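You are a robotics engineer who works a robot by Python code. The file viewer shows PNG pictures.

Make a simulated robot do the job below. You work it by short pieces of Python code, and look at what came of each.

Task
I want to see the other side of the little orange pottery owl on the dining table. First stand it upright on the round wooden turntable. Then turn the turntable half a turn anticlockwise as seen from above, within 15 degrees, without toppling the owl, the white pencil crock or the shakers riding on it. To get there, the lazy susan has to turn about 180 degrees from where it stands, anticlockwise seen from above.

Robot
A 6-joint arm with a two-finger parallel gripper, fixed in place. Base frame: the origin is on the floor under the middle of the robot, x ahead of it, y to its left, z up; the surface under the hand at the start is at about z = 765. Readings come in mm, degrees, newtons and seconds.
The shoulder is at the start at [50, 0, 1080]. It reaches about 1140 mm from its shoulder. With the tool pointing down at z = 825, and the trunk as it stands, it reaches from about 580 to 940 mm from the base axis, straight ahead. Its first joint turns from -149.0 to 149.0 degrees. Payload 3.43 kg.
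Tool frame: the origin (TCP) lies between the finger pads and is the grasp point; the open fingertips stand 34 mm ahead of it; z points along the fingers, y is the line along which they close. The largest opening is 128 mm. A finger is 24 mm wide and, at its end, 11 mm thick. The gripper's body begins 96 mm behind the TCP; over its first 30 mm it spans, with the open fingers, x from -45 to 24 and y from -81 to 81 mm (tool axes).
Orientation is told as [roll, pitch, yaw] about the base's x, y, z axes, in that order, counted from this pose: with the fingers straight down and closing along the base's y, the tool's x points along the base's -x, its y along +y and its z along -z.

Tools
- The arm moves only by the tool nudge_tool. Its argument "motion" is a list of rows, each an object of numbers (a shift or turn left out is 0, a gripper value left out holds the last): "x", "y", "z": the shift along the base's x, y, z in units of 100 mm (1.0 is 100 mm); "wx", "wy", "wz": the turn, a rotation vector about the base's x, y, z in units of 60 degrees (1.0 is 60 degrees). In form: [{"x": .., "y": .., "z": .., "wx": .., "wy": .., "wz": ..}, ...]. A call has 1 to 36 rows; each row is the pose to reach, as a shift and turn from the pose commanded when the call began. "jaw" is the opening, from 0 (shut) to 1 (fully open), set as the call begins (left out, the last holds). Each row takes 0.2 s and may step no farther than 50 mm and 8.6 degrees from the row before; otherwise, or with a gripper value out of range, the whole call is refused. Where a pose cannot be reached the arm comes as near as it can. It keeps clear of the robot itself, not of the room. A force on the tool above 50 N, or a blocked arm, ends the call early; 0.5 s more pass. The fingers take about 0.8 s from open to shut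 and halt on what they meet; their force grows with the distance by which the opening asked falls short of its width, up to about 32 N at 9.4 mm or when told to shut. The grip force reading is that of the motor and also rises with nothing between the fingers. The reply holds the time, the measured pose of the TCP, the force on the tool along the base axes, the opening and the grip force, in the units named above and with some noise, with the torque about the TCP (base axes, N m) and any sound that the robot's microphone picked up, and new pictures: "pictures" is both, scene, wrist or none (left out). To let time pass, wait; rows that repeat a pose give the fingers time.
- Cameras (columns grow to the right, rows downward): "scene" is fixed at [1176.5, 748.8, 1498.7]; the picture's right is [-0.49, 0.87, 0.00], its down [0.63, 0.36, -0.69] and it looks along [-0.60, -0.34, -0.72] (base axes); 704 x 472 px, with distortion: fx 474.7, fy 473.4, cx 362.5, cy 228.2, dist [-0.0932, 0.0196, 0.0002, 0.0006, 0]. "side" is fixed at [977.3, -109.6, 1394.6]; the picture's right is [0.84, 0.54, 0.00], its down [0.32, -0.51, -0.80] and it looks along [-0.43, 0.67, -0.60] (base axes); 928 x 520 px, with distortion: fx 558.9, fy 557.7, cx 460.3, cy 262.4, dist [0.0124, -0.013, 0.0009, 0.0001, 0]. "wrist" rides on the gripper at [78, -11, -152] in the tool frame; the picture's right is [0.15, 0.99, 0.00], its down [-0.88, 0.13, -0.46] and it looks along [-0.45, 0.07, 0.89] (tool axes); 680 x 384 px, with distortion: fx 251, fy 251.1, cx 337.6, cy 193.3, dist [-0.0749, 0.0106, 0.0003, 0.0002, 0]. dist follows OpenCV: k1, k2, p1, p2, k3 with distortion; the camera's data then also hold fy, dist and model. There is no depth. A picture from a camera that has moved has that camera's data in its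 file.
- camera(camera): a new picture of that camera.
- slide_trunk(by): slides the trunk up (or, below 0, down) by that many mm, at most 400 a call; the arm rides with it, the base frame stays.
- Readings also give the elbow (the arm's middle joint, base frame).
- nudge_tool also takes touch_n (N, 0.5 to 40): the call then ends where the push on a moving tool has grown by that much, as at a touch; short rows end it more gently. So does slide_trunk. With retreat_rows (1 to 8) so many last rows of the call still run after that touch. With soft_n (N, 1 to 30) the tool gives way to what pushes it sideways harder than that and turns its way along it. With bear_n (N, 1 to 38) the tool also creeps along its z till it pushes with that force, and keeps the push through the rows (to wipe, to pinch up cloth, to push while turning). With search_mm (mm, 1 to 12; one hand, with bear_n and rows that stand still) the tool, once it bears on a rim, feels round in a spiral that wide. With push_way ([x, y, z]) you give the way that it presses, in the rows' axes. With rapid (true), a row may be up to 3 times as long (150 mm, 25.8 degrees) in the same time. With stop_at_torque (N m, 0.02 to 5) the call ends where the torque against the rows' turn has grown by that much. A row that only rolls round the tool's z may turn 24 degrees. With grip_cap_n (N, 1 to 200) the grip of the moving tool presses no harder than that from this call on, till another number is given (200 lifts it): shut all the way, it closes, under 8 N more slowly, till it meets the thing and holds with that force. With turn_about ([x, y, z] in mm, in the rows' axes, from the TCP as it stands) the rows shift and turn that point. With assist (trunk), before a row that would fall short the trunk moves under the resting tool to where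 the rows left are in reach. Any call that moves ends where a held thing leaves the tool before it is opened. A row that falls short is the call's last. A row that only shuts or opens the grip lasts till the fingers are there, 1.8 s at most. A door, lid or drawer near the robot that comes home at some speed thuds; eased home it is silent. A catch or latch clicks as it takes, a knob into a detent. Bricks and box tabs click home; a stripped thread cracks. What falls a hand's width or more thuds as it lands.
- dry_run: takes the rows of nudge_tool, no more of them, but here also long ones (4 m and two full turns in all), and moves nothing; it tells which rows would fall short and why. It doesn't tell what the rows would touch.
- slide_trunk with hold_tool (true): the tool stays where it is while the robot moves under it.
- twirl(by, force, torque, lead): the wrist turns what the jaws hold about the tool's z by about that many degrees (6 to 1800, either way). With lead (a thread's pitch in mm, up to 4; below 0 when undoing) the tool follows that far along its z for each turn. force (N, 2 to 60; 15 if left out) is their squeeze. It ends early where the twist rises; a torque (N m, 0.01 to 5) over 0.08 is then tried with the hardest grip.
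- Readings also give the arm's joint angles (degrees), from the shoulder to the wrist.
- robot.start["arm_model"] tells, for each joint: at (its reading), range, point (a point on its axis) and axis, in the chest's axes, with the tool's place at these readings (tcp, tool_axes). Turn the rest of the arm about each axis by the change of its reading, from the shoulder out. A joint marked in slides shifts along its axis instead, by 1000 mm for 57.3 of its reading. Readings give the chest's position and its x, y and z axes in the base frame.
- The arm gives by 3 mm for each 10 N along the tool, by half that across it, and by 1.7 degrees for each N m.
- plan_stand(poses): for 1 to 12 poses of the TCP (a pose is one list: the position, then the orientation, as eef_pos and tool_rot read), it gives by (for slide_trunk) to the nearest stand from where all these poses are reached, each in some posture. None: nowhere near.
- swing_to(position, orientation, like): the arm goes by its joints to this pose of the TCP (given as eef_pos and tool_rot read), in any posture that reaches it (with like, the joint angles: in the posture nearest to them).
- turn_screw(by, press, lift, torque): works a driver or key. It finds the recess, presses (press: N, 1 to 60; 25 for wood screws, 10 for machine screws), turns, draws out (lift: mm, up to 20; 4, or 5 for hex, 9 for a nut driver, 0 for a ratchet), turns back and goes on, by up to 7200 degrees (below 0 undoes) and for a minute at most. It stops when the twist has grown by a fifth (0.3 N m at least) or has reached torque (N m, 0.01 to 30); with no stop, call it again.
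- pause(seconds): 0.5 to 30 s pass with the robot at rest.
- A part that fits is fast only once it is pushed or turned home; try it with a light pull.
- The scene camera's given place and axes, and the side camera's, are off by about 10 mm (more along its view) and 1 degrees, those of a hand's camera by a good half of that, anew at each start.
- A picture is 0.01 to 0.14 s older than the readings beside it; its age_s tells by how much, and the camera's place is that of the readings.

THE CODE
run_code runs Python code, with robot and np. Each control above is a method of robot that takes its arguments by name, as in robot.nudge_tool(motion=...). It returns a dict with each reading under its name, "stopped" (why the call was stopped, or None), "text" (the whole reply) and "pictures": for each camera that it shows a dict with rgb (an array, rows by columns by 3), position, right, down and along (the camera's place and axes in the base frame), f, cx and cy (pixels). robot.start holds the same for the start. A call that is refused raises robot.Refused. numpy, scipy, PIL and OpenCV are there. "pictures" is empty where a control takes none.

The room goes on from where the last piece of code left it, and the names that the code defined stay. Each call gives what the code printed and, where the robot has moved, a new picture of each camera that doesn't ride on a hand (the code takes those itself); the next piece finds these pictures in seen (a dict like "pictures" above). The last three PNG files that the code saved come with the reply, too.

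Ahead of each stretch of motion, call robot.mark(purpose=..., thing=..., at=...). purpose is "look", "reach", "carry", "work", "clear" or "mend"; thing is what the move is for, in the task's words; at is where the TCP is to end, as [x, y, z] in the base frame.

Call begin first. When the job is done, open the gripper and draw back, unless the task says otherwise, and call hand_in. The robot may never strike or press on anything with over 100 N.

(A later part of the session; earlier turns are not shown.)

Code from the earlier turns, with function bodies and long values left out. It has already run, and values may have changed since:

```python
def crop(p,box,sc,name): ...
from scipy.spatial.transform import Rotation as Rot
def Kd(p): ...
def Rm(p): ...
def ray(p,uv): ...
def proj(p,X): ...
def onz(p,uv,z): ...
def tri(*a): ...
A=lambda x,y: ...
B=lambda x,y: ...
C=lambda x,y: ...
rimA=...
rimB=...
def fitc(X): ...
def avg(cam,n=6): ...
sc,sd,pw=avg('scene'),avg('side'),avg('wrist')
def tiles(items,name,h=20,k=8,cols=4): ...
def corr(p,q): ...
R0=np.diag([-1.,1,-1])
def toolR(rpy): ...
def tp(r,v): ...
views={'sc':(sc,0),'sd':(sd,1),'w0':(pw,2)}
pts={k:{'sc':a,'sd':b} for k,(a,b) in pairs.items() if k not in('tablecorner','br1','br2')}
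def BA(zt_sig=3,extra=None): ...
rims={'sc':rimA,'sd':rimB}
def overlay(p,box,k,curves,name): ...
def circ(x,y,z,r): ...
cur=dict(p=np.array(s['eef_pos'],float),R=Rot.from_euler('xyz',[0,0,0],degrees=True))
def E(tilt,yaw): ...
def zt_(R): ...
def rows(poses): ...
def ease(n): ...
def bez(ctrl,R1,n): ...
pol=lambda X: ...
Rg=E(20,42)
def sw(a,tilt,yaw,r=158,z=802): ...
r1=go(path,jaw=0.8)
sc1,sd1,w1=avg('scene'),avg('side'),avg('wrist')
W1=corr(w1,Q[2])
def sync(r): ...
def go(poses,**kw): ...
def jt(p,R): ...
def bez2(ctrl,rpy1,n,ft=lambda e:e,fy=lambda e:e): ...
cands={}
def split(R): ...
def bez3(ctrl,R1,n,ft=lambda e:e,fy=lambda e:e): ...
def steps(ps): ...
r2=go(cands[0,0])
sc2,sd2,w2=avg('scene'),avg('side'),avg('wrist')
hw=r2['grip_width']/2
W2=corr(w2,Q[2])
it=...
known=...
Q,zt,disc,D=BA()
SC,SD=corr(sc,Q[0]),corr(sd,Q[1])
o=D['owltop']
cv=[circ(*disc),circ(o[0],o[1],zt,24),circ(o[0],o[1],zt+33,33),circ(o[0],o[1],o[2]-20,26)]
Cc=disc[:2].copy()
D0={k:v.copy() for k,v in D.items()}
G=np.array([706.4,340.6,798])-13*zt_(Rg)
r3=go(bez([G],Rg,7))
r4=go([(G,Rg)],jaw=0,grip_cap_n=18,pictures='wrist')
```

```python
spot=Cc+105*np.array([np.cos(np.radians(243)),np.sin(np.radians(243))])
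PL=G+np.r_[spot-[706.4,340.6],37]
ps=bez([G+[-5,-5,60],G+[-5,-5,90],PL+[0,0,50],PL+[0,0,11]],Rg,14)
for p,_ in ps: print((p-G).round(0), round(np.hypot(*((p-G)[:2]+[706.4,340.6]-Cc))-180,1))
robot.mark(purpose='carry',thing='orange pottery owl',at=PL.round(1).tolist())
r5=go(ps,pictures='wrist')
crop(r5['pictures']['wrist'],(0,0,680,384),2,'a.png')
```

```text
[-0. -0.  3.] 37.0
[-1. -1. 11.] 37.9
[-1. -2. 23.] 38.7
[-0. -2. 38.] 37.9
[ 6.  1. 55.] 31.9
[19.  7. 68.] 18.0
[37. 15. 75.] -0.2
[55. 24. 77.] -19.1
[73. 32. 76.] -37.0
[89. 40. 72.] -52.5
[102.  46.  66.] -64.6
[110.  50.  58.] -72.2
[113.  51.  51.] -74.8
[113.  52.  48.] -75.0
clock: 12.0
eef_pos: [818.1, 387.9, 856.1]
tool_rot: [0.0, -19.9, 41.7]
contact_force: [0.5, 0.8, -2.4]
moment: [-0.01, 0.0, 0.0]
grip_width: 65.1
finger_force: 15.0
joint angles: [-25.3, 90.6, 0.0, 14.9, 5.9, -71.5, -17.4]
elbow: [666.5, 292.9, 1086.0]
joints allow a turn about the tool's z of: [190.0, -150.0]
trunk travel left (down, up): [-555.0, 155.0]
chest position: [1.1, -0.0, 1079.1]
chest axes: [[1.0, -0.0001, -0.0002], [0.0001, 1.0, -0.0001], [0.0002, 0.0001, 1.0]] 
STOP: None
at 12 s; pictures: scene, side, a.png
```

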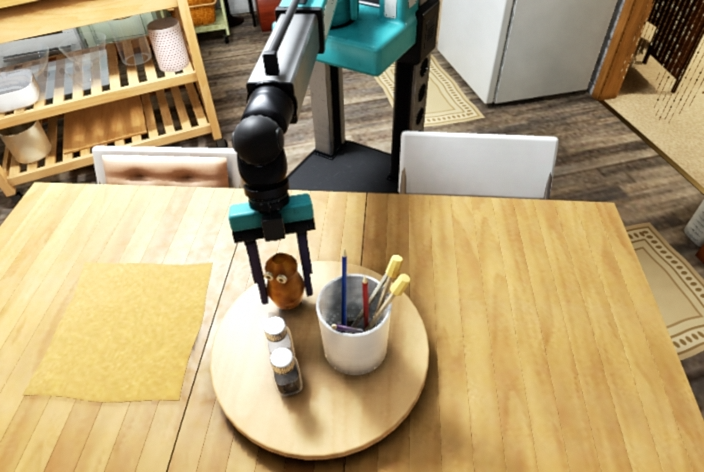

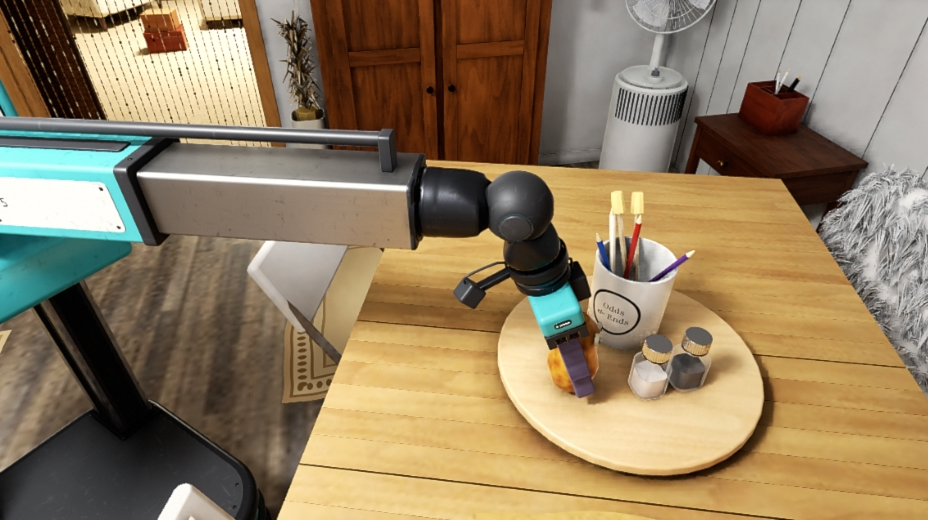

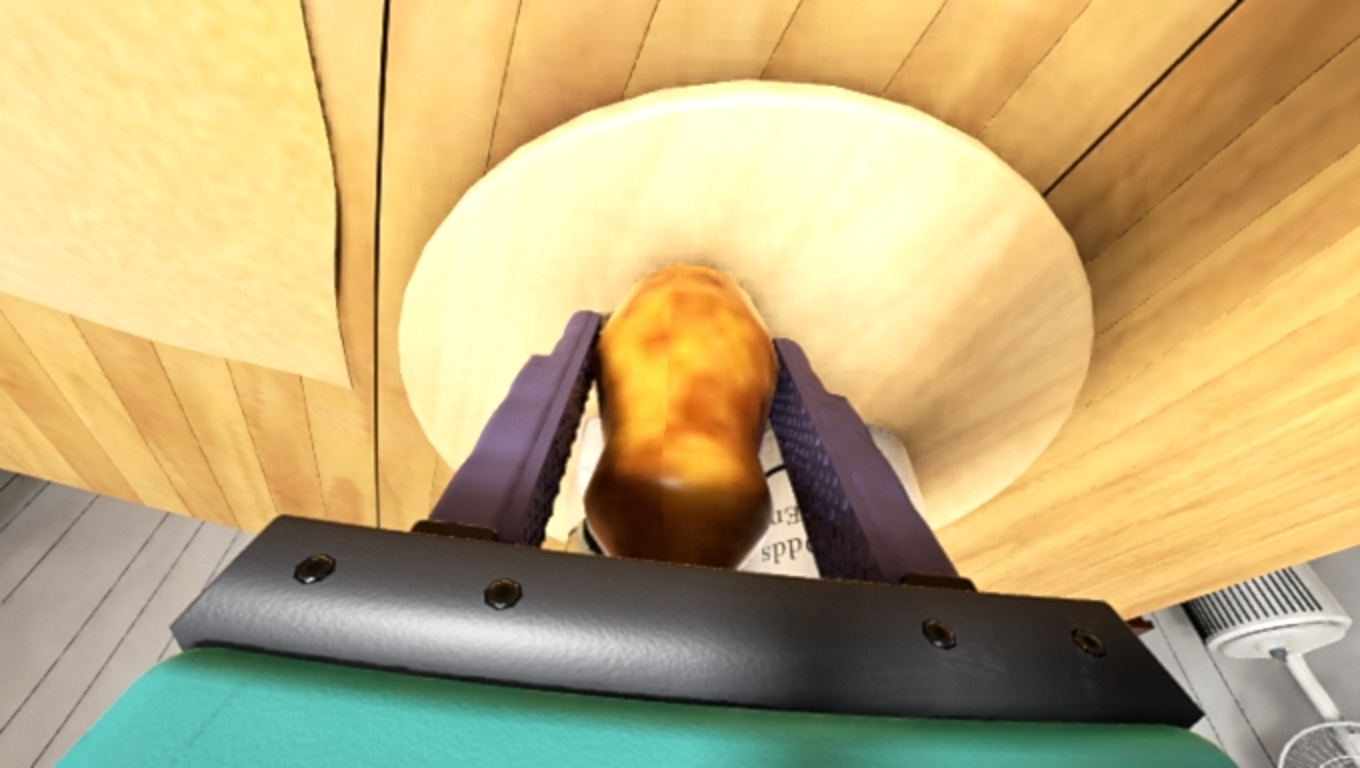

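```python
p0=cur['p'].copy()
r6=go([(p0-[0,0,1.5*i],Rg) for i in range(1,12)],touch_n=3,pictures='wrist')
crop(r6['pictures']['wrist'],(0,0,680,384),2,'a.png')
```

```text
clock: 14.9
eef_pos: [817.4, 386.8, 842.8]
tool_rot: [0.0, -19.9, 42.3]
contact_force: [0.1, 0.2, -2.3]
moment: [0.01, 0.03, 0.03]
grip_width: 65.1
finger_force: 15.5
joint angles: [-25.2, 89.6, 0.0, 14.9, 6.1, -70.7, -18.1]
elbow: [661.4, 288.8, 1073.0]
joints allow a turn about the tool's z of: [190.0, -150.0]
trunk travel left (down, up): [-555.0, 155.0]
chest position: [1.0, -0.0, 1079.1]
chest axes: [[1.0, -0.0001, -0.0001], [0.0001, 1.0, -0.0001], [0.0001, 0.0001, 1.0]]
stopped in row 11: the force on the tool changed by as much as was asked; the commanded pose now lies on the row's line, as far along as the tool got 
STOP: stopped in row 11: the force on the tool changed by as much as was asked; the commanded pose now lies on the row's line, as far along as the tool got
at 15 s; pictures: scene, side, a.png
```

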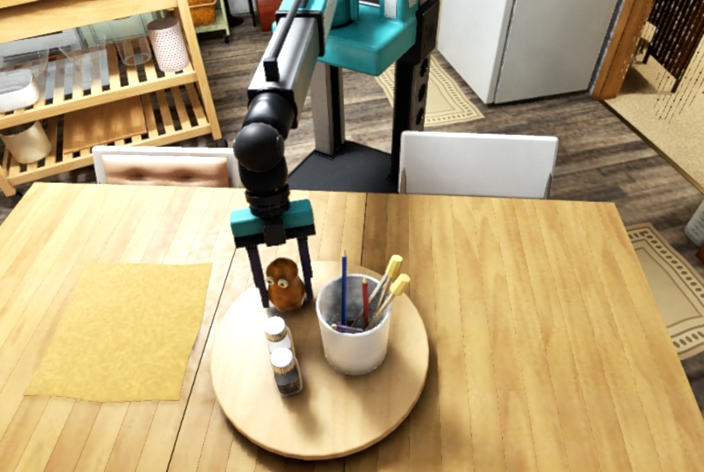

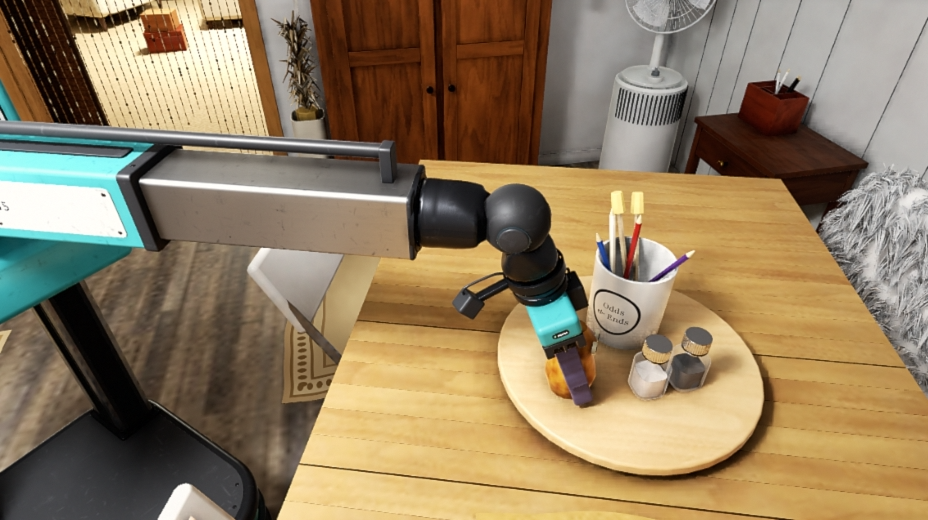

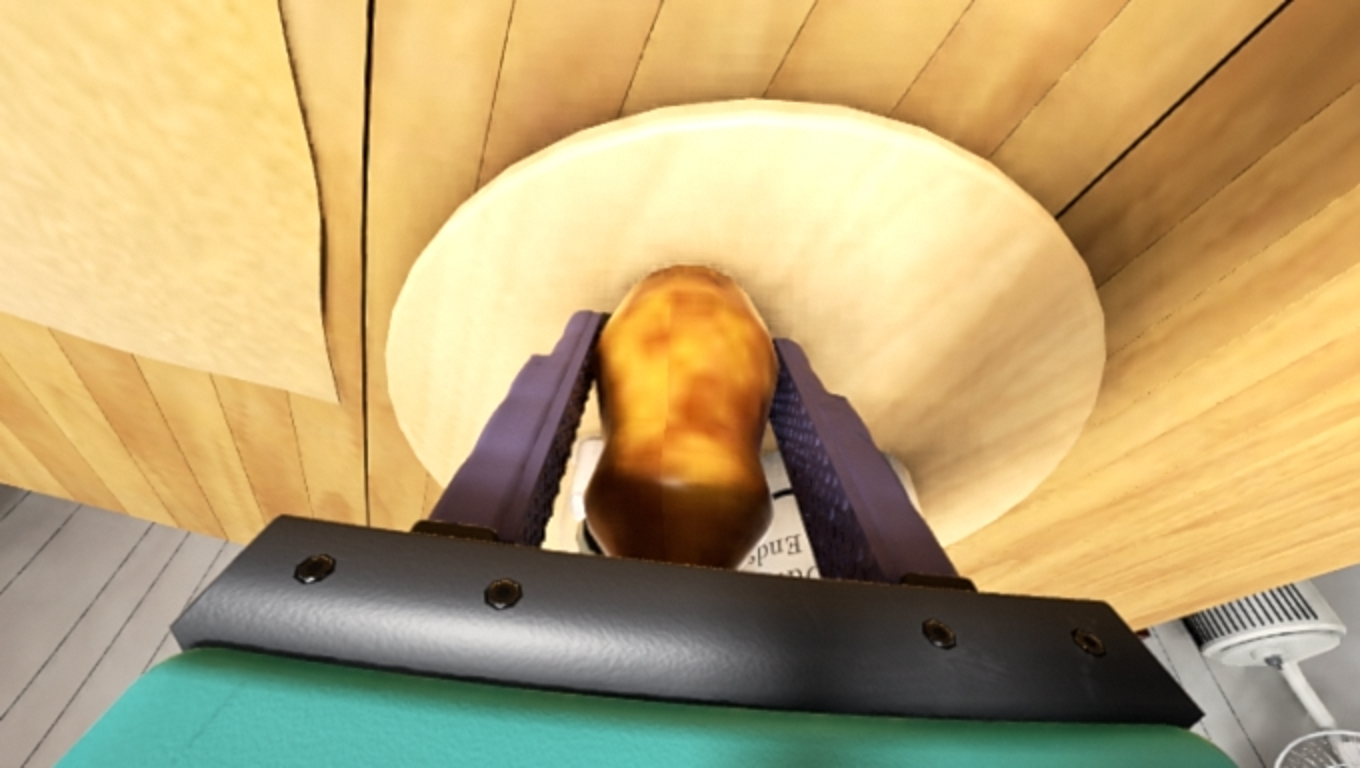

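```python
cur['R']=Rg;cur['p']=np.r_[p0[:2],843.0]
q=cur['p']-[0,0,0.9]
r7=go([(q,Rg)]*3)
fz=r7.get('mean force',r7['contact_force'])[2]
if fz>-1.0:
    back=np.array([-np.cos(np.radians(42)),-np.sin(np.radians(42)),0])
    out=q+72*back+[0,0,72]
    robot.mark(purpose='clear',thing='orange pottery owl',at=out.round(1).tolist())
    r8=go([(q,Rg)],jaw=0.75)
    assert r8['grip_width']>90
    r9=go(bez([q+12*back+[0,0,45],out],Rg,7),pictures='wrist')
    crop(r9['pictures']['wrist'],(0,0,680,384),2,'a.png')
```

```text
clock: 15.5
eef_pos: [817.6, 388.7, 841.7]
tool_rot: [0.0, -20.0, 42.3]
contact_force: [0.8, 0.3, -0.9]
mean force: [0.2, -0.41, -0.09]
moment: [0.0, 0.02, 0.01]
grip_width: 65.1
finger_force: 15.8
joint angles: [-25.2, 89.6, 0.0, 14.9, 6.1, -70.6, -18.1]
elbow: [661.4, 288.8, 1073.0]
joints allow a turn about the tool's z of: [190.0, -150.0]
trunk travel left (down, up): [-555.0, 155.0]
chest position: [0.9, -0.0, 1079.2]
chest axes: [[1.0, -0.0001, 0.0], [0.0001, 1.0, -0.0001], [0.0, 0.0001, 1.0]] 
STOP: None
clock: 16.3
eef_pos: [817.9, 388.1, 841.1]
tool_rot: [0.0, -20.0, 42.3]
contact_force: [0.2, 0.6, 0.8]
mean force: [0.46, 0.09, 0.41]
moment: [-0.04, -0.04, -0.02]
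grip_width: 96.3
finger_force: 0.1
joint angles: [-25.2, 89.5, 0.0, 14.9, 6.1, -70.5, -18.1]
elbow: [666.9, 288.7, 1074.8]
joints allow a turn about the tool's z of: [190.0, -150.0]
trunk travel left (down, up): [-555.0, 155.0]
chest position: [0.8, -0.1, 1079.1]
chest axes: [[1.0, -0.0001, 0.0001], [0.0001, 1.0, 0.0], [-0.0001, 0.0, 1.0]] 
STOP: None
clock: 18.2
eef_pos: [764.5, 340.2, 913.0]
tool_rot: [0.0, -20.0, 42.3]
contact_force: [-0.1, -0.6, -0.5]
moment: [0.01, -0.03, -0.01]
grip_width: 96.3
finger_force: 0.0
joint angles: [-23.5, 95.2, 0.0, 11.1, 6.5, -76.3, -19.2]
elbow: [609.3, 243.4, 1135.1]
joints allow a turn about the tool's z of: [190.0, -150.0]
trunk travel left (down, up): [-555.0, 155.0]
chest position: [0.8, -0.1, 1079.1]
chest axes: [[1.0, 0.0, 0.0001], [0.0, 1.0, 0.0], [-0.0001, 0.0, 1.0]] 
STOP: None
at 18 s; pictures: scene, side, a.png
```

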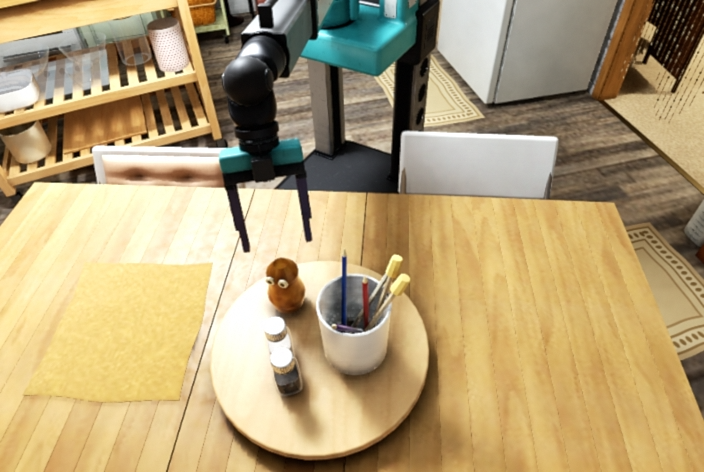

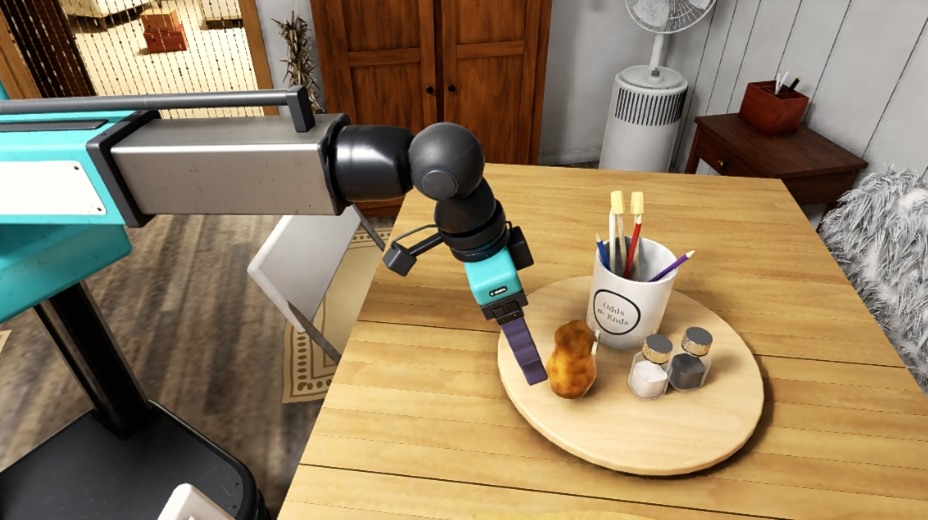

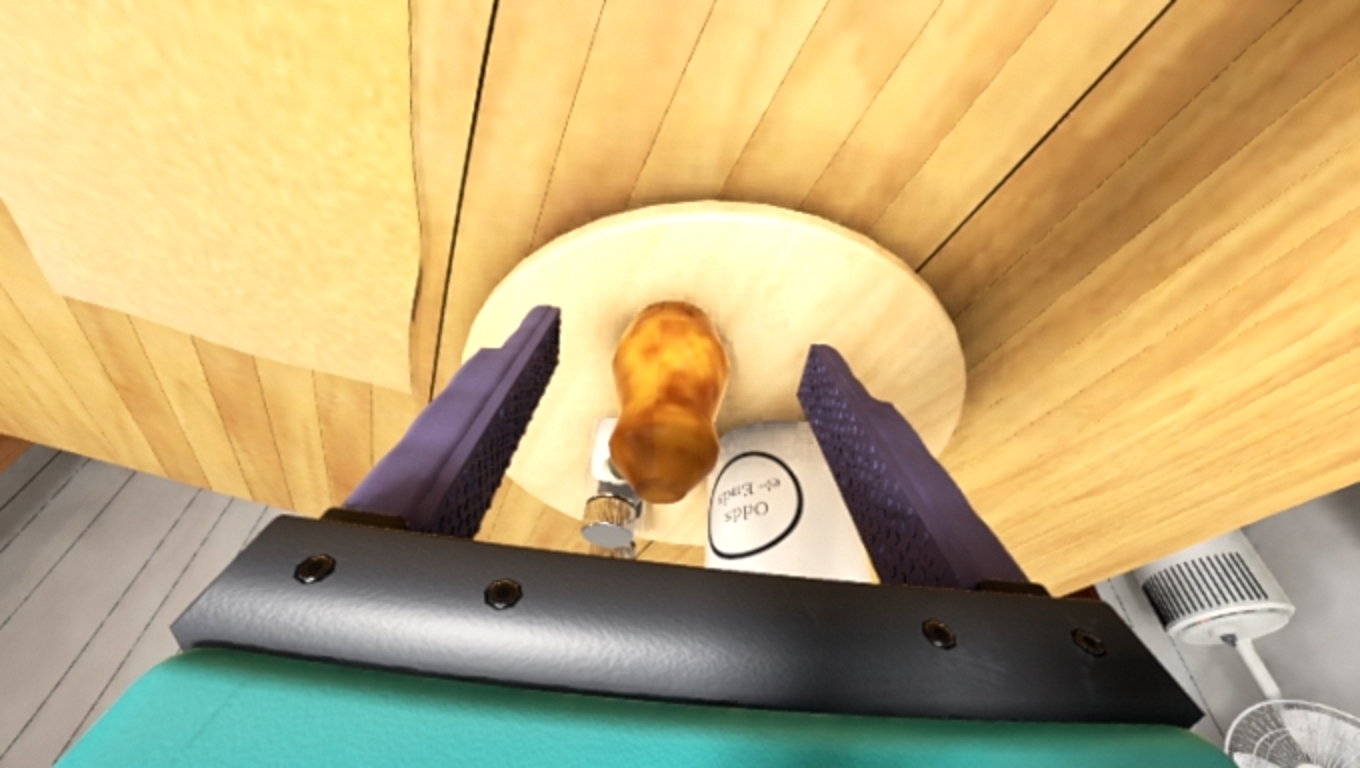

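```python
sc9,sd9,w9=avg('scene'),avg('side'),avg('wrist')
W9=corr(w9,Q[2])
ZT=797.5
rim9=[C(*q) for q in[(463,355),(480,310),(935,295),(960,345),(966,390),(957,432),(530,495),(560,514),(660,541),(695,545)]]
W6=corr(r6['pictures']['wrist'],Q[2]);rim6=[C(*q) for q in[(386,360),(400,290),(398,425),(430,475),(1060,222),(1095,280),(1105,350),(1090,420),(1045,485),(980,530)]]
for z in(795,797.5): print(z,fitc(onz(SC,rimA,z)),fitc(onz(SD,rimB,z)),fitc(onz(W9,rim9,z)),fitc(onz(W6,rim6,z)))
ck=np.array([840.8,541])
obs=[circ(*ck,z,54) for z in np.arange(800,926,12.5)]+[circ(*spot,ZT+h,r) for h,r in((5,27),(20,31),(35,33),(55,29),(75,24),(90,30),(109,12))]
for k in('salt','pepper'): obs+=[circ(*D[k][:2],z,26) for z in(800,840,883)]
for tip in [D['blue'],D['red'],D['purple'],[786.5,579,994],[809,601,989],[785,570,975]]:
    obs.append(np.linspace(np.r_[ck,860],tip,25))
obs=np.vstack(obs)
def boxd(X,lo,hi): return np.linalg.norm(np.maximum(0,np.maximum(np.array(lo)-X,X-np.array(hi))),axis=1).min()
def clear(p,R,ang=0,hw=0):
    O=Rot.from_euler('z',ang,degrees=True).apply(obs-np.r_[Cc,0])+np.r_[Cc,0]
    X=(O-p)@(R.as_matrix()@R0)
    return [int(v) for v in(boxd(X,[-12,-hw-18,-96],[12,hw+18,34]),boxd(X,[-50,-85,-170],[30,85,-96]),boxd(X,[-50,-50,-295],[110,50,-140]))]
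def sw(a,tilt,yaw,r=160,z=ZT):
    R=E(tilt,yaw); c=np.r_[Cc+r*np.array([np.cos(np.radians(a)),np.sin(np.radians(a))]),z]
    return c-R.apply(R0@[12,0,34]),R
A0=123
S0,RS=sw(A0,30,-9)
app=bez([[700,380,915],[640,640,900],S0+[-30,5,45],S0+[0,0,9]],RS,16)
print(steps(app),[clear(*q,hw=48 if i<7 else 0) for i,q in enumerate(app)])
def sweep(t): return sw(A0+180*t,30,-9+80*t)
print([clear(*sweep(t),180*t) for t in np.linspace(0,1.05,8)], [clear(*sweep(1),a) for a in(150,165,190)])
print([jt(*sweep(t)).tolist() for t in np.linspace(0,1.05,8)])
print(robot.dry_run(motion=rows(app+[sweep(t) for t in np.linspace(0,1.03,19)]))['text'])
```

```text
795 (array([864.6, 484. , 181.2]), np.float64(0.75)) (array([867.1, 490.3, 181.1]), np.float64(1.83)) (array([868.7, 487. , 182.6]), np.float64(1.6)) (array([870.2, 492.1, 184.5]), np.float64(0.96))
797.5 (array([865.7, 484.9, 180.6]), np.float64(0.75)) (array([867.6, 487.7, 180.3]), np.float64(1.82)) (array([866.7, 484.4, 180.7]), np.float64(1.58)) (array([868.2, 489. , 181.6]), np.float64(0.95))
(np.float64(33.9), np.float64(4.8)) [[24, 123, 162], [25, 122, 160], [25, 119, 155], [25, 114, 149], [24, 108, 143], [29, 102, 138], [45, 97, 133], [69, 93, 130], [63, 90, 124], [59, 86, 115], [55, 74, 102], [47, 59, 85], [36, 44, 68], [26, 35, 55], [20, 33, 48], [19, 32, 46]]
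[[18, 33, 46], [19, 47, 57], [22, 56, 65], [24, 58, 66], [21, 55, 62], [18, 45, 55], [18, 30, 48], [20, 16, 40]] [[40, 12, 32], [27, 15, 25], [18, 25, 60]]
[[-46.8, 87.8, 20.6], [-45.5, 87.6, 15.1], [-40.9, 87.3, 10.6], [-33.1, 87.1, 8.2], [-24.4, 87.2, 9.0], [-18.0, 87.4, 12.6], [-15.1, 87.7, 17.7], [-15.2, 88.0, 23.1]]
would fall short: row 35 (row 35: joint 3 at its end (1 is at the shoulder); short by 11.0 mm and 2.0 degrees; no clear posture reaches the last pose from here; it does with the tool turned by [-7.0, -25.0, -15.0] degrees about the base axes; with assist the robot looks for a place from which the rows are in reach)
at 18 s; pictures: scene, side
```

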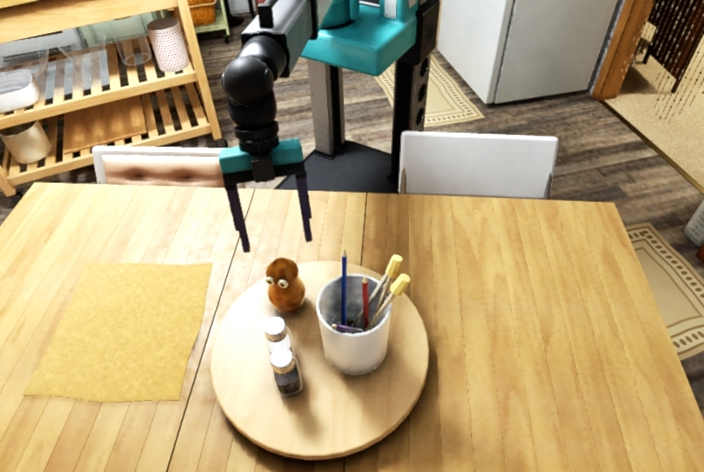

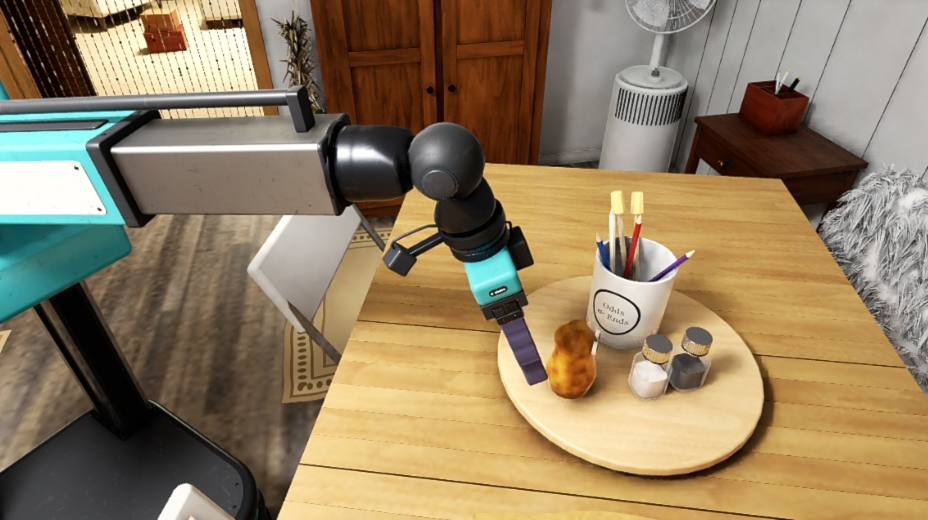

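```python
print('chair',tri((SC,(402,131)),(SD,(249,269))),tri((SC,(243,149)),(SD,(186,484))))
Cc=np.array([867.0,486.3])
A0=120;TL=40
def sweep(t,z=ZT): return sw(A0+180*t,TL,-17+94*t,z=z)
S0,RS=sweep(0)
app=bez([[695,370,915],[630,650,890],S0+[-30,8,45],S0+[0,0,8]],RS,15)
print(steps(app),[clear(*q,hw=48 if i<7 else 0) for i,q in enumerate(app)])
print([clear(*sweep(t),180*t) for t in np.linspace(0,1.05,8)], [clear(*sweep(1),a) for a in(150,165,190)])
print([jt(*sweep(t)).tolist() for t in np.linspace(0,1.05,8)])
print(robot.dry_run(motion=rows(app+[sweep(t) for t in np.linspace(0,1.04,19)]))['text'])
```

```text
chair (array([243.9, 340. , 787.2]), [0.6, 0.6]) (array([498.5,  25.1, 784.9]), [2.9, 2.9])
(np.float64(37.7), np.float64(6.2)) [[24, 123, 163], [27, 123, 161], [28, 121, 156], [29, 116, 151], [30, 112, 147], [41, 108, 144], [61, 107, 143], [68, 107, 140], [64, 104, 134], [60, 97, 127], [53, 86, 114], [42, 72, 99], [30, 62, 86], [22, 58, 80], [20, 58, 78]]
[[20, 59, 78], [21, 71, 89], [24, 79, 97], [27, 82, 98], [25, 80, 96], [22, 73, 93], [20, 62, 88], [20, 47, 82]] [[36, 42, 68], [25, 45, 67], [20, 60, 99]]
[[-49.6, 86.2, 21.1], [-48.7, 85.6, 14.8], [-43.8, 85.0, 9.3], [-34.7, 84.6, 6.2], [-24.1, 84.7, 6.7], [-16.1, 85.2, 10.5], [-12.3, 85.8, 16.4], [-12.2, 86.3, 22.7]]
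would fall short: row 34 (row 34: joint 3 at its end (1 is at the shoulder); short by 8.0 mm and 1.0 degrees; no clear posture reaches the last pose from here; it does with the tool turned by [-4.0, -23.0, -19.0] degrees about the base axes; with assist the robot looks for a place from which the rows are in reach)
at 18 s; pictures: scene, side
```

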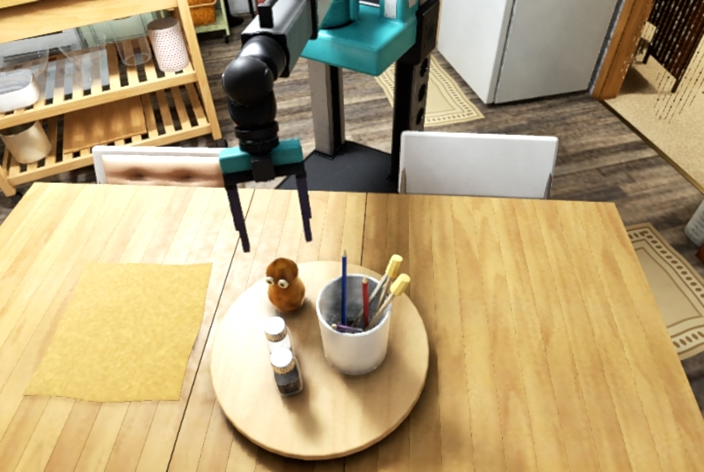

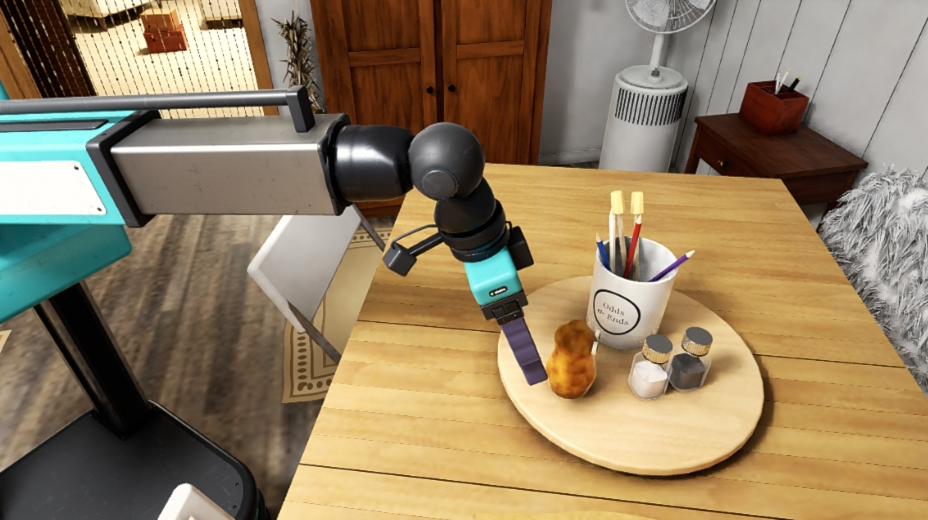

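```python
def sweep(t,z=ZT): return sw(A0+180*t,TL,-12+82*t,z=z)
S0,RS=sweep(0)
app=bez([[695,370,915],[630,650,890],S0+[-30,8,45],S0+[0,0,7]],RS,15)
c1=np.min([clear(*q,hw=48 if i<7 else 0) for i,q in enumerate(app)],0);c2=np.min([clear(*sweep(t),180*t) for t in np.linspace(0,1.03,12)],0)
t=robot.dry_run(motion=rows(app+[sweep(t) for t in np.linspace(0,1.04,19)]))['text'];print(c1,c2,t)
assert t.startswith('every') and min(c1.min(),c2.min())>=17
robot.mark(purpose='reach',thing='round wooden turntable',at=S0.round(1).tolist())
r10=go(app,jaw=0)
assert not r10['stopped']
p0=cur['p'].copy()
r11=go([(p0-[0,0,1.5*i],RS) for i in range(1,11)],touch_n=3,pictures='wrist')
print(S0,tp(r11,[12,0,34]))
crop(r11['pictures']['wrist'],(0,0,680,384),2,'a.png')
```

```text
[20 54 73] [20 40 74] every row is in reach
clock: 21.6
eef_pos: [773.6, 629.4, 837.7]
tool_rot: [0.1, -40.0, -12.0]
contact_force: [-1.0, 0.2, -0.2]
moment: [0.02, 0.0, -0.02]
grip_width: 16.1
finger_force: 0.1
joint angles: [-49.3, 86.5, 0.0, 20.2, -37.1, -69.0, 69.4]
elbow: [554.5, 583.6, 1033.3]
joints allow a turn about the tool's z of: [100.0, -240.0]
trunk travel left (down, up): [-555.0, 155.0]
chest position: [0.8, -0.1, 1079.1]
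chest axes: [[1.0, 0.0, 0.0001], [0.0, 1.0, 0.0], [-0.0001, 0.0, 1.0]] 
STOP: None
clock: 23.5
eef_pos: [773.9, 628.7, 833.6]
tool_rot: [0.1, -40.1, -11.9]
contact_force: [0.4, 0.0, 0.0]
moment: [-0.01, 0.02, -0.05]
grip_width: 0.0
finger_force: 1.6
joint angles: [-49.3, 86.1, 0.0, 20.2, -37.2, -68.7, 69.6]
elbow: [551.1, 583.3, 1027.4]
joints allow a turn about the tool's z of: [100.0, -240.0]
trunk travel left (down, up): [-555.0, 155.0]
chest position: [0.7, -0.1, 1079.1]
chest axes: [[1.0, 0.0, 0.0002], [0.0, 1.0, 0.0], [-0.0002, 0.0, 1.0]]
stopped in row 7: the force on the tool changed by as much as was asked; the commanded pose now lies on the row's line, as far along as the tool got 
STOP: stopped in row 7: the force on the tool changed by as much as was asked; the commanded pose now lies on the row's line, as far along as the tool got
[774.61445503 627.49669346 831.25896238] [786.35996001 626.13491907 799.86322842]
at 23 s; pictures: scene, side, a.png
```

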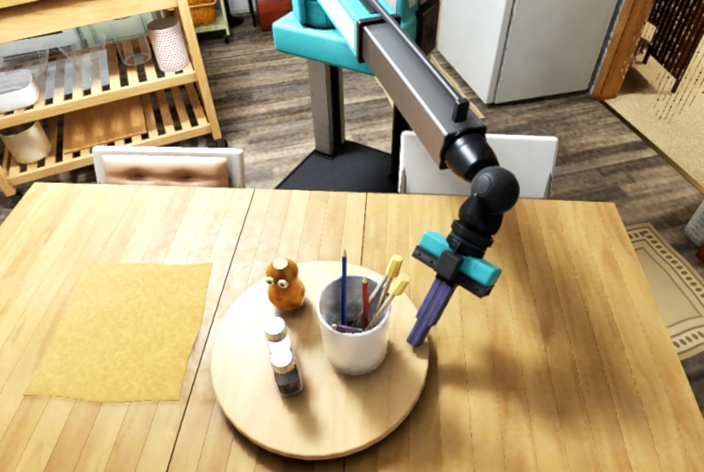

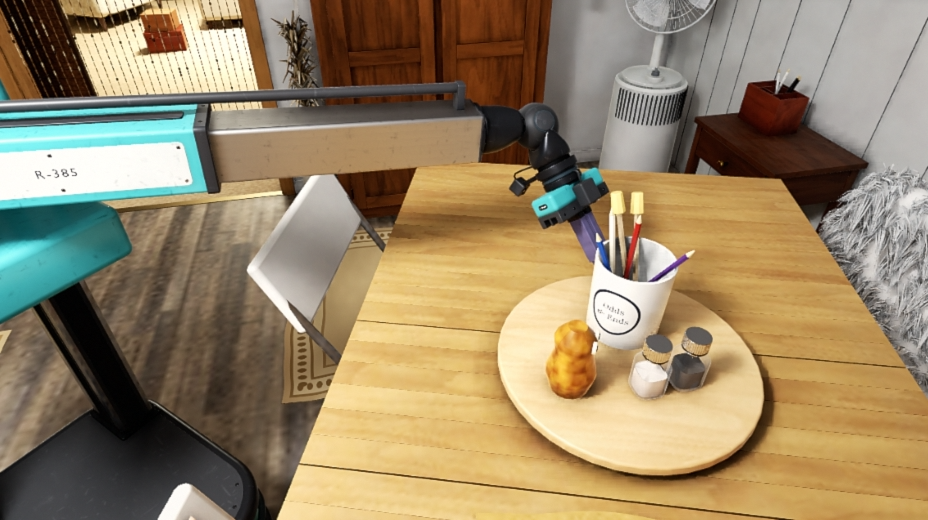

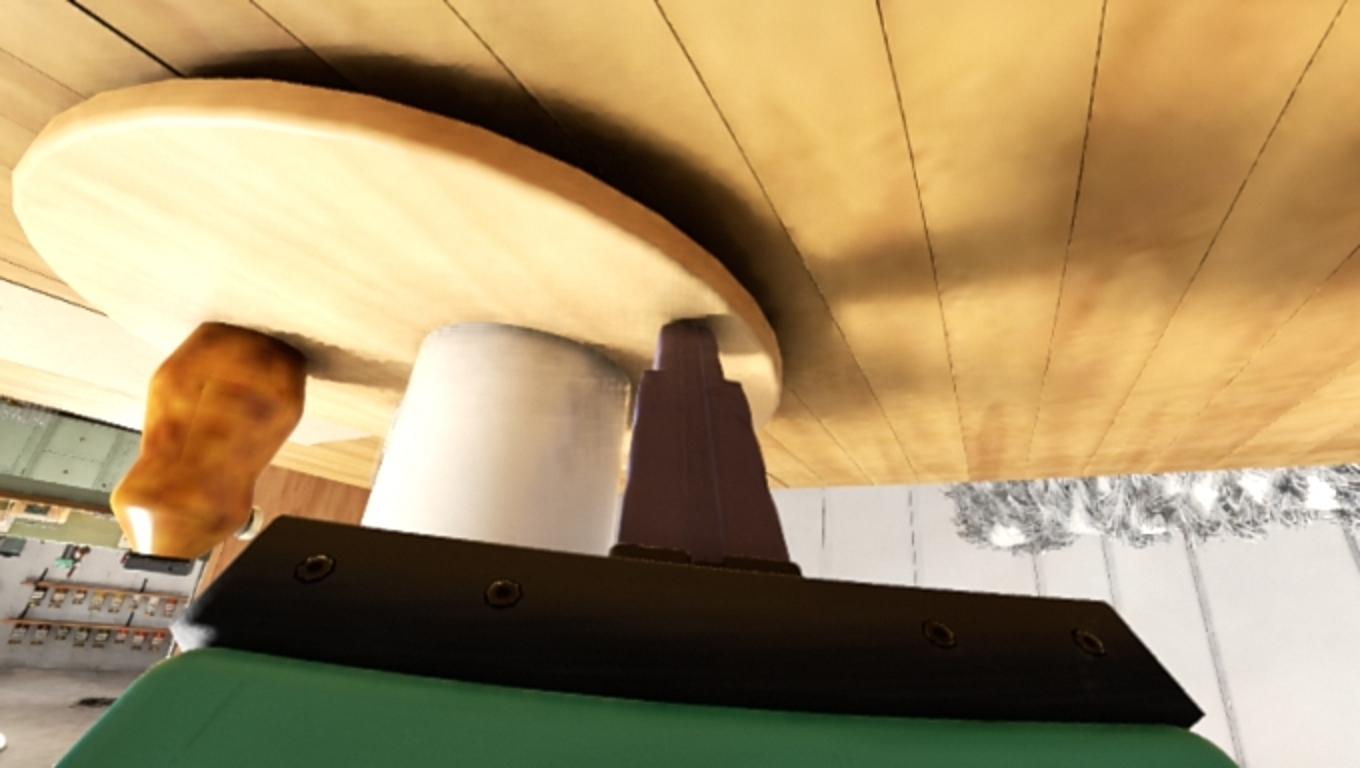

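```python
cur['R']=RS;cur['p']=np.r_[p0[:2],833.6]
robot.mark(purpose='work',thing='round wooden turntable',at=sweep(1)[0].round(1).tolist())
r12=go([(cur['p']-[0,0,1.5],RS)]*2)
zc=ZT+cur['p'][2]-S0[2]
ps=[sweep(0,zc)]*2+[sweep(.5*e,zc) for e in ease(24)]
r13=go(ps,bear_n=5,push_way=[0,0,-1],pictures='wrist')
print(ps[-1][0],tp(r13,[12,0,34]),pol(tp(r13,[12,0,34])))
crop(r13['pictures']['wrist'],(0,0,680,384),2,'a.png')
```

```text
clock: 23.9
eef_pos: [773.7, 628.6, 833.6]
tool_rot: [0.1, -40.1, -11.9]
contact_force: [0.8, 0.2, 2.9]
moment: [-0.01, -0.04, -0.02]
grip_width: 0.0
finger_force: 2.1
joint angles: [-49.3, 86.1, 0.0, 20.2, -37.2, -68.7, 69.7]
elbow: [551.1, 583.3, 1027.4]
joints allow a turn about the tool's z of: [100.0, -240.0]
trunk travel left (down, up): [-555.0, 155.0]
chest position: [0.6, -0.2, 1079.2]
chest axes: [[1.0, 0.0, 0.0003], [0.0, 1.0, 0.0001], [-0.0003, -0.0001, 1.0]] 
STOP: None
clock: 29.4
eef_pos: [714.9, 401.4, 832.6]
tool_rot: [0.2, -40.5, 28.8]
contact_force: [1.1, -0.2, 6.5]
moment: [0.02, -0.09, -0.02]
grip_width: 0.0
finger_force: 2.1
joint angles: [-31.5, 84.4, 0.0, 5.8, -2.2, -43.9, 3.6]
elbow: [493.1, 271.0, 1030.6]
joints allow a turn about the tool's z of: [170.0, -170.0]
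trunk travel left (down, up): [-555.0, 155.0]
chest position: [0.4, -0.3, 1079.2]
chest axes: [[1.0, 0.0, 0.0005], [0.0, 1.0, 0.0002], [-0.0005, -0.0002, 1.0]] 
STOP: None
[717.36128602 400.16122161 832.1       ] [726.19645317 407.74571217 798.9529781 ] (161.2, 209.2)
at 29 s; pictures: scene, side, a.png
```

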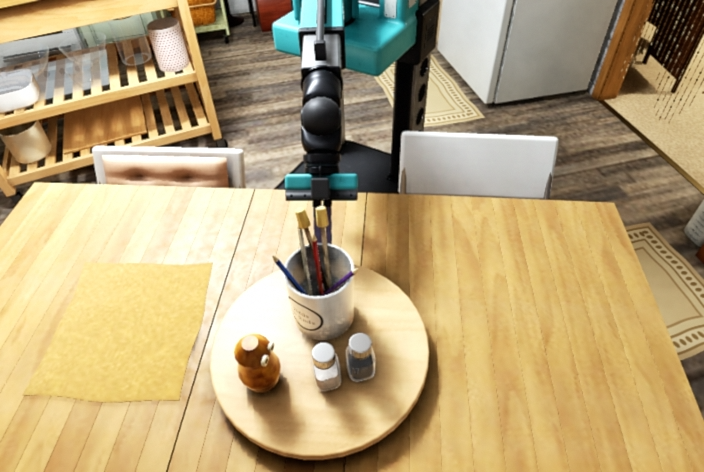

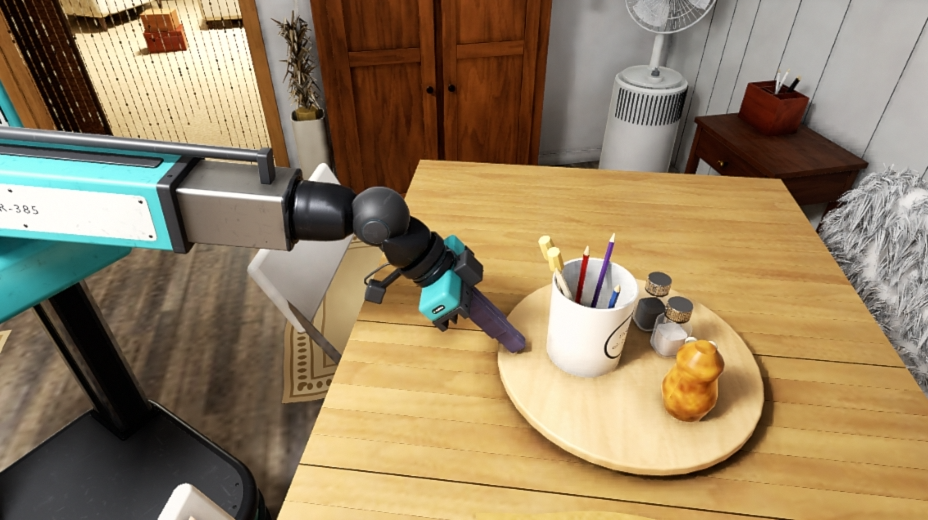

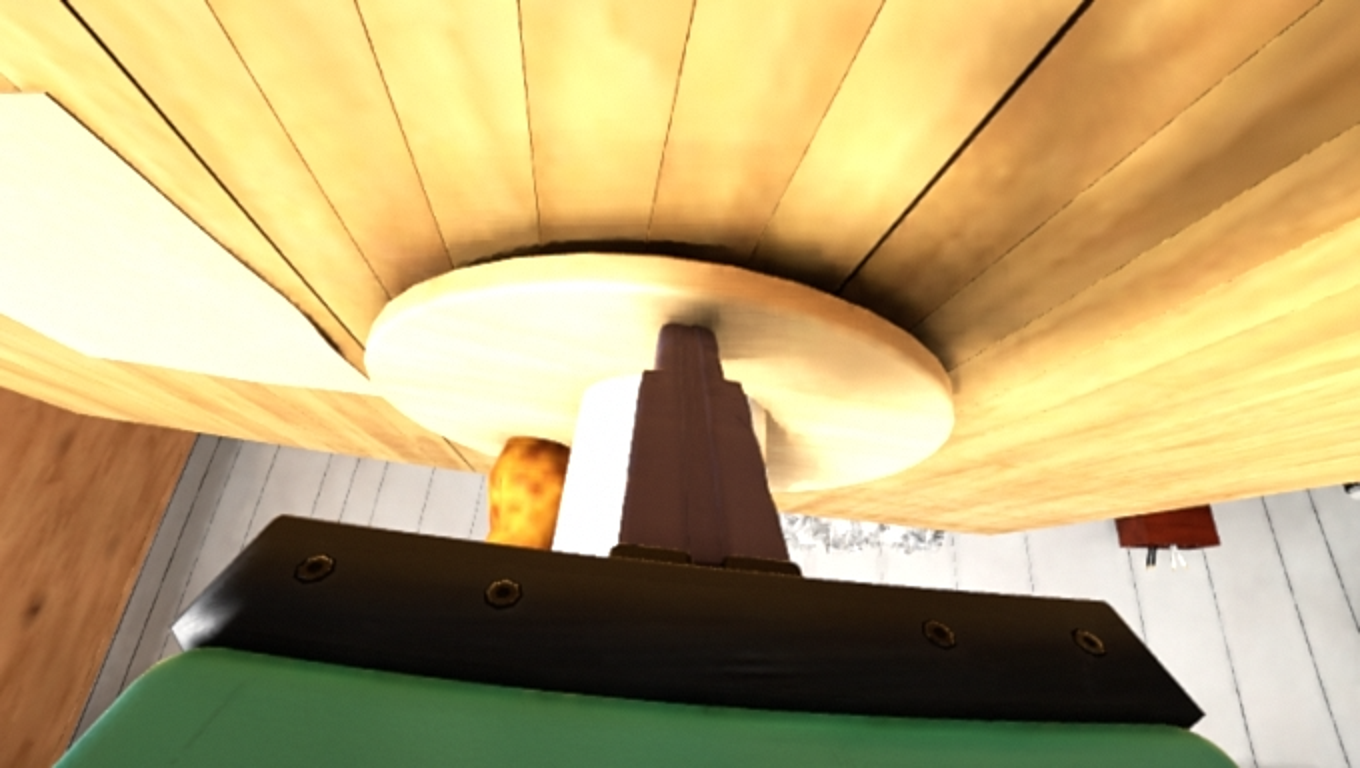

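```python
print(cur['p'],cur['R'].as_euler('xyz',degrees=True))
ref={'salt':D0['salt'],'pepper':D0['pepper'],'owl':tri((SC,(281.3,265)),(SD,(576.5,326.5)))[0],'purple':D0['purple'],'blue':D0['blue']}
print(ref['owl'])
def rotp(X,a): return Rot.from_euler('z',a,degrees=True).apply(X-np.r_[Cc,0])+np.r_[Cc,0]
def meas(ob):
    a=[];b=[]
    for k,(u,v) in ob.items():
        X,e=tri((SC,u),(SD,v));print(k,X,e,pol(ref[k]),pol(X),round((pol(X)[1]-pol(ref[k])[1])%360,1));a.append(complex(*ref[k][:2]));b.append(complex(*X[:2]))
    a=np.array(a);b=np.array(b);z=np.sum((b-b.mean())*np.conj(a-a.mean()));z/=abs(z)
    print('angle',np.degrees(np.angle(z))%360,'centre',(b.mean()-z*a.mean())/(1-z))
meas({'salt':((323,351.5),(679.5,304)),'pepper':((360,342),(659,279)),'owl':((250,342.5),(703.5,347))})
a_,b_=avg('scene'),avg('side')
tiles([(a_,proj(SC,rotp(ref[k],89))) for k in('salt','pepper','owl')]+[(sc9,proj(SC,ref['owl']))]+[(b_,proj(SD,rotp(ref[k],89))) for k in('salt','pepper','owl')]+[(sd9,proj(SD,ref['owl']))],'a.png')
```

```text
[717.36128602 400.16122161 832.1       ] [-3.18055468e-15 -4.00000000e+01  2.90000000e+01]
[819.4 392.7 902.8]
salt [912.1 527.9 884.1] [0.5, 0.5] (62.5, 314.4) (61.4, 42.7) 88.3
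pepper [872.7 567.  883.6] [0.5, 0.5] (82.9, 356.1) (80.9, 86.0) 89.9
owl [959.7 437.7 906.6] [0.1, 0.1] (105.0, 243.0) (104.7, 332.3) 89.3
angle 89.83995449248523 centre (867.7058261656433+485.41963063878944j)
at 29 s; pictures: a.png
```

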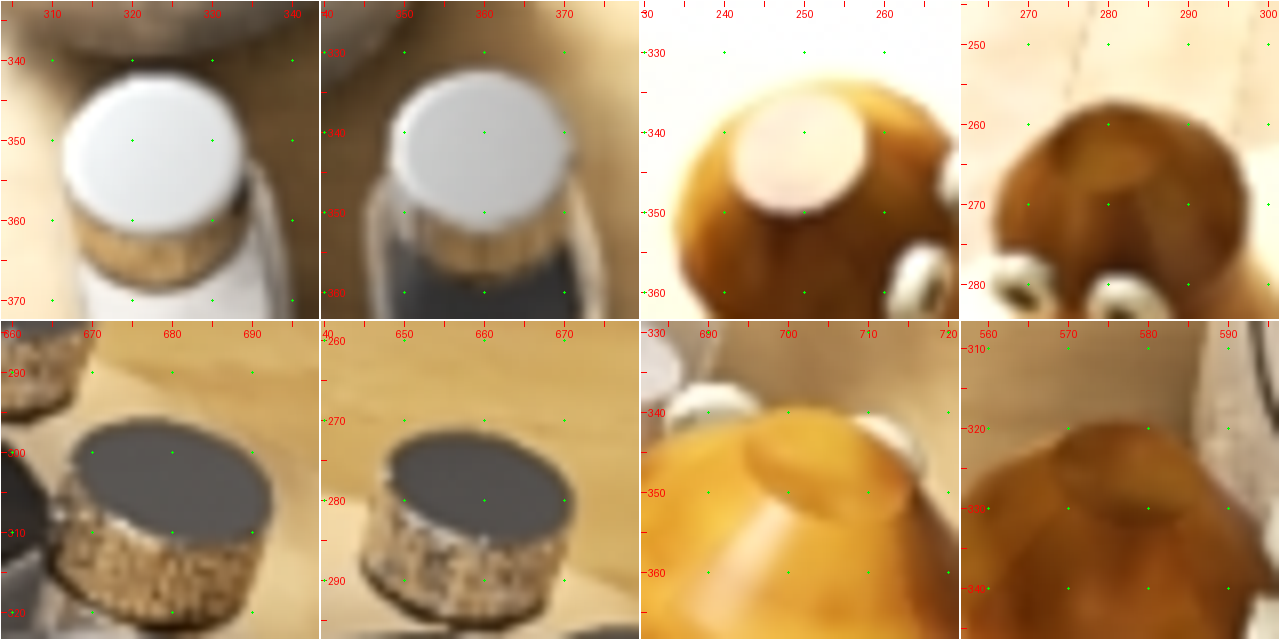

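```python
ref['owl']=tri((SC,(280.5,263.2)),(SD,(577.5,325.5)))[0]
robot.mark(purpose='work',thing='round wooden turntable',at=sweep(1.003,zc)[0].round(1).tolist())
ps=[sweep(.5+.503*e,zc) for e in ease(24)]
r14=go(ps,bear_n=5,push_way=[0,0,-1],pictures='wrist')
print(ps[-1][0],pol(tp(r14,[12,0,34])))
crop(r14['pictures']['wrist'],(0,0,680,384),2,'b.png')
a_,b_=avg('scene'),avg('side')
it=[(a_,proj(SC,rotp(ref[k],180))) for k in('salt','pepper','owl','purple')]+[(b_,proj(SD,rotp(ref[k],180))) for k in('salt','pepper','owl','purple')]
print([u.round(1) for _,u in it]);tiles(it,'a.png')
```

```text
clock: 34.5
eef_pos: [941.7, 336.4, 832.7]
tool_rot: [-0.1, -40.4, 70.4]
contact_force: [0.1, -0.8, 5.9]
moment: [0.04, -0.02, -0.02]
grip_width: 0.0
finger_force: 2.4
joint angles: [-12.5, 86.0, 0.0, 19.5, 36.6, -66.4, -66.9]
elbow: [790.5, 163.6, 1027.8]
joints allow a turn about the tool's z of: [240.0, -100.0]
trunk travel left (down, up): [-555.0, 155.0]
chest position: [0.3, -0.3, 1079.2]
chest axes: [[1.0, 0.0, 0.0006], [0.0, 1.0, 0.0002], [-0.0006, -0.0002, 1.0]] 
STOP: None
[944.02274678 336.57895756 832.1       ] (158.9, 299.9)
[array([354.9, 307.8]), array([345.7, 280.2]), array([353.9, 361.6]), array([292.2, 251.3]), array([616.4, 280.8]), array([580., 286.]), array([694.9, 270.7]), array([599.5, 277. ])]
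at 35 s; pictures: scene, side, b.png, a.png
```

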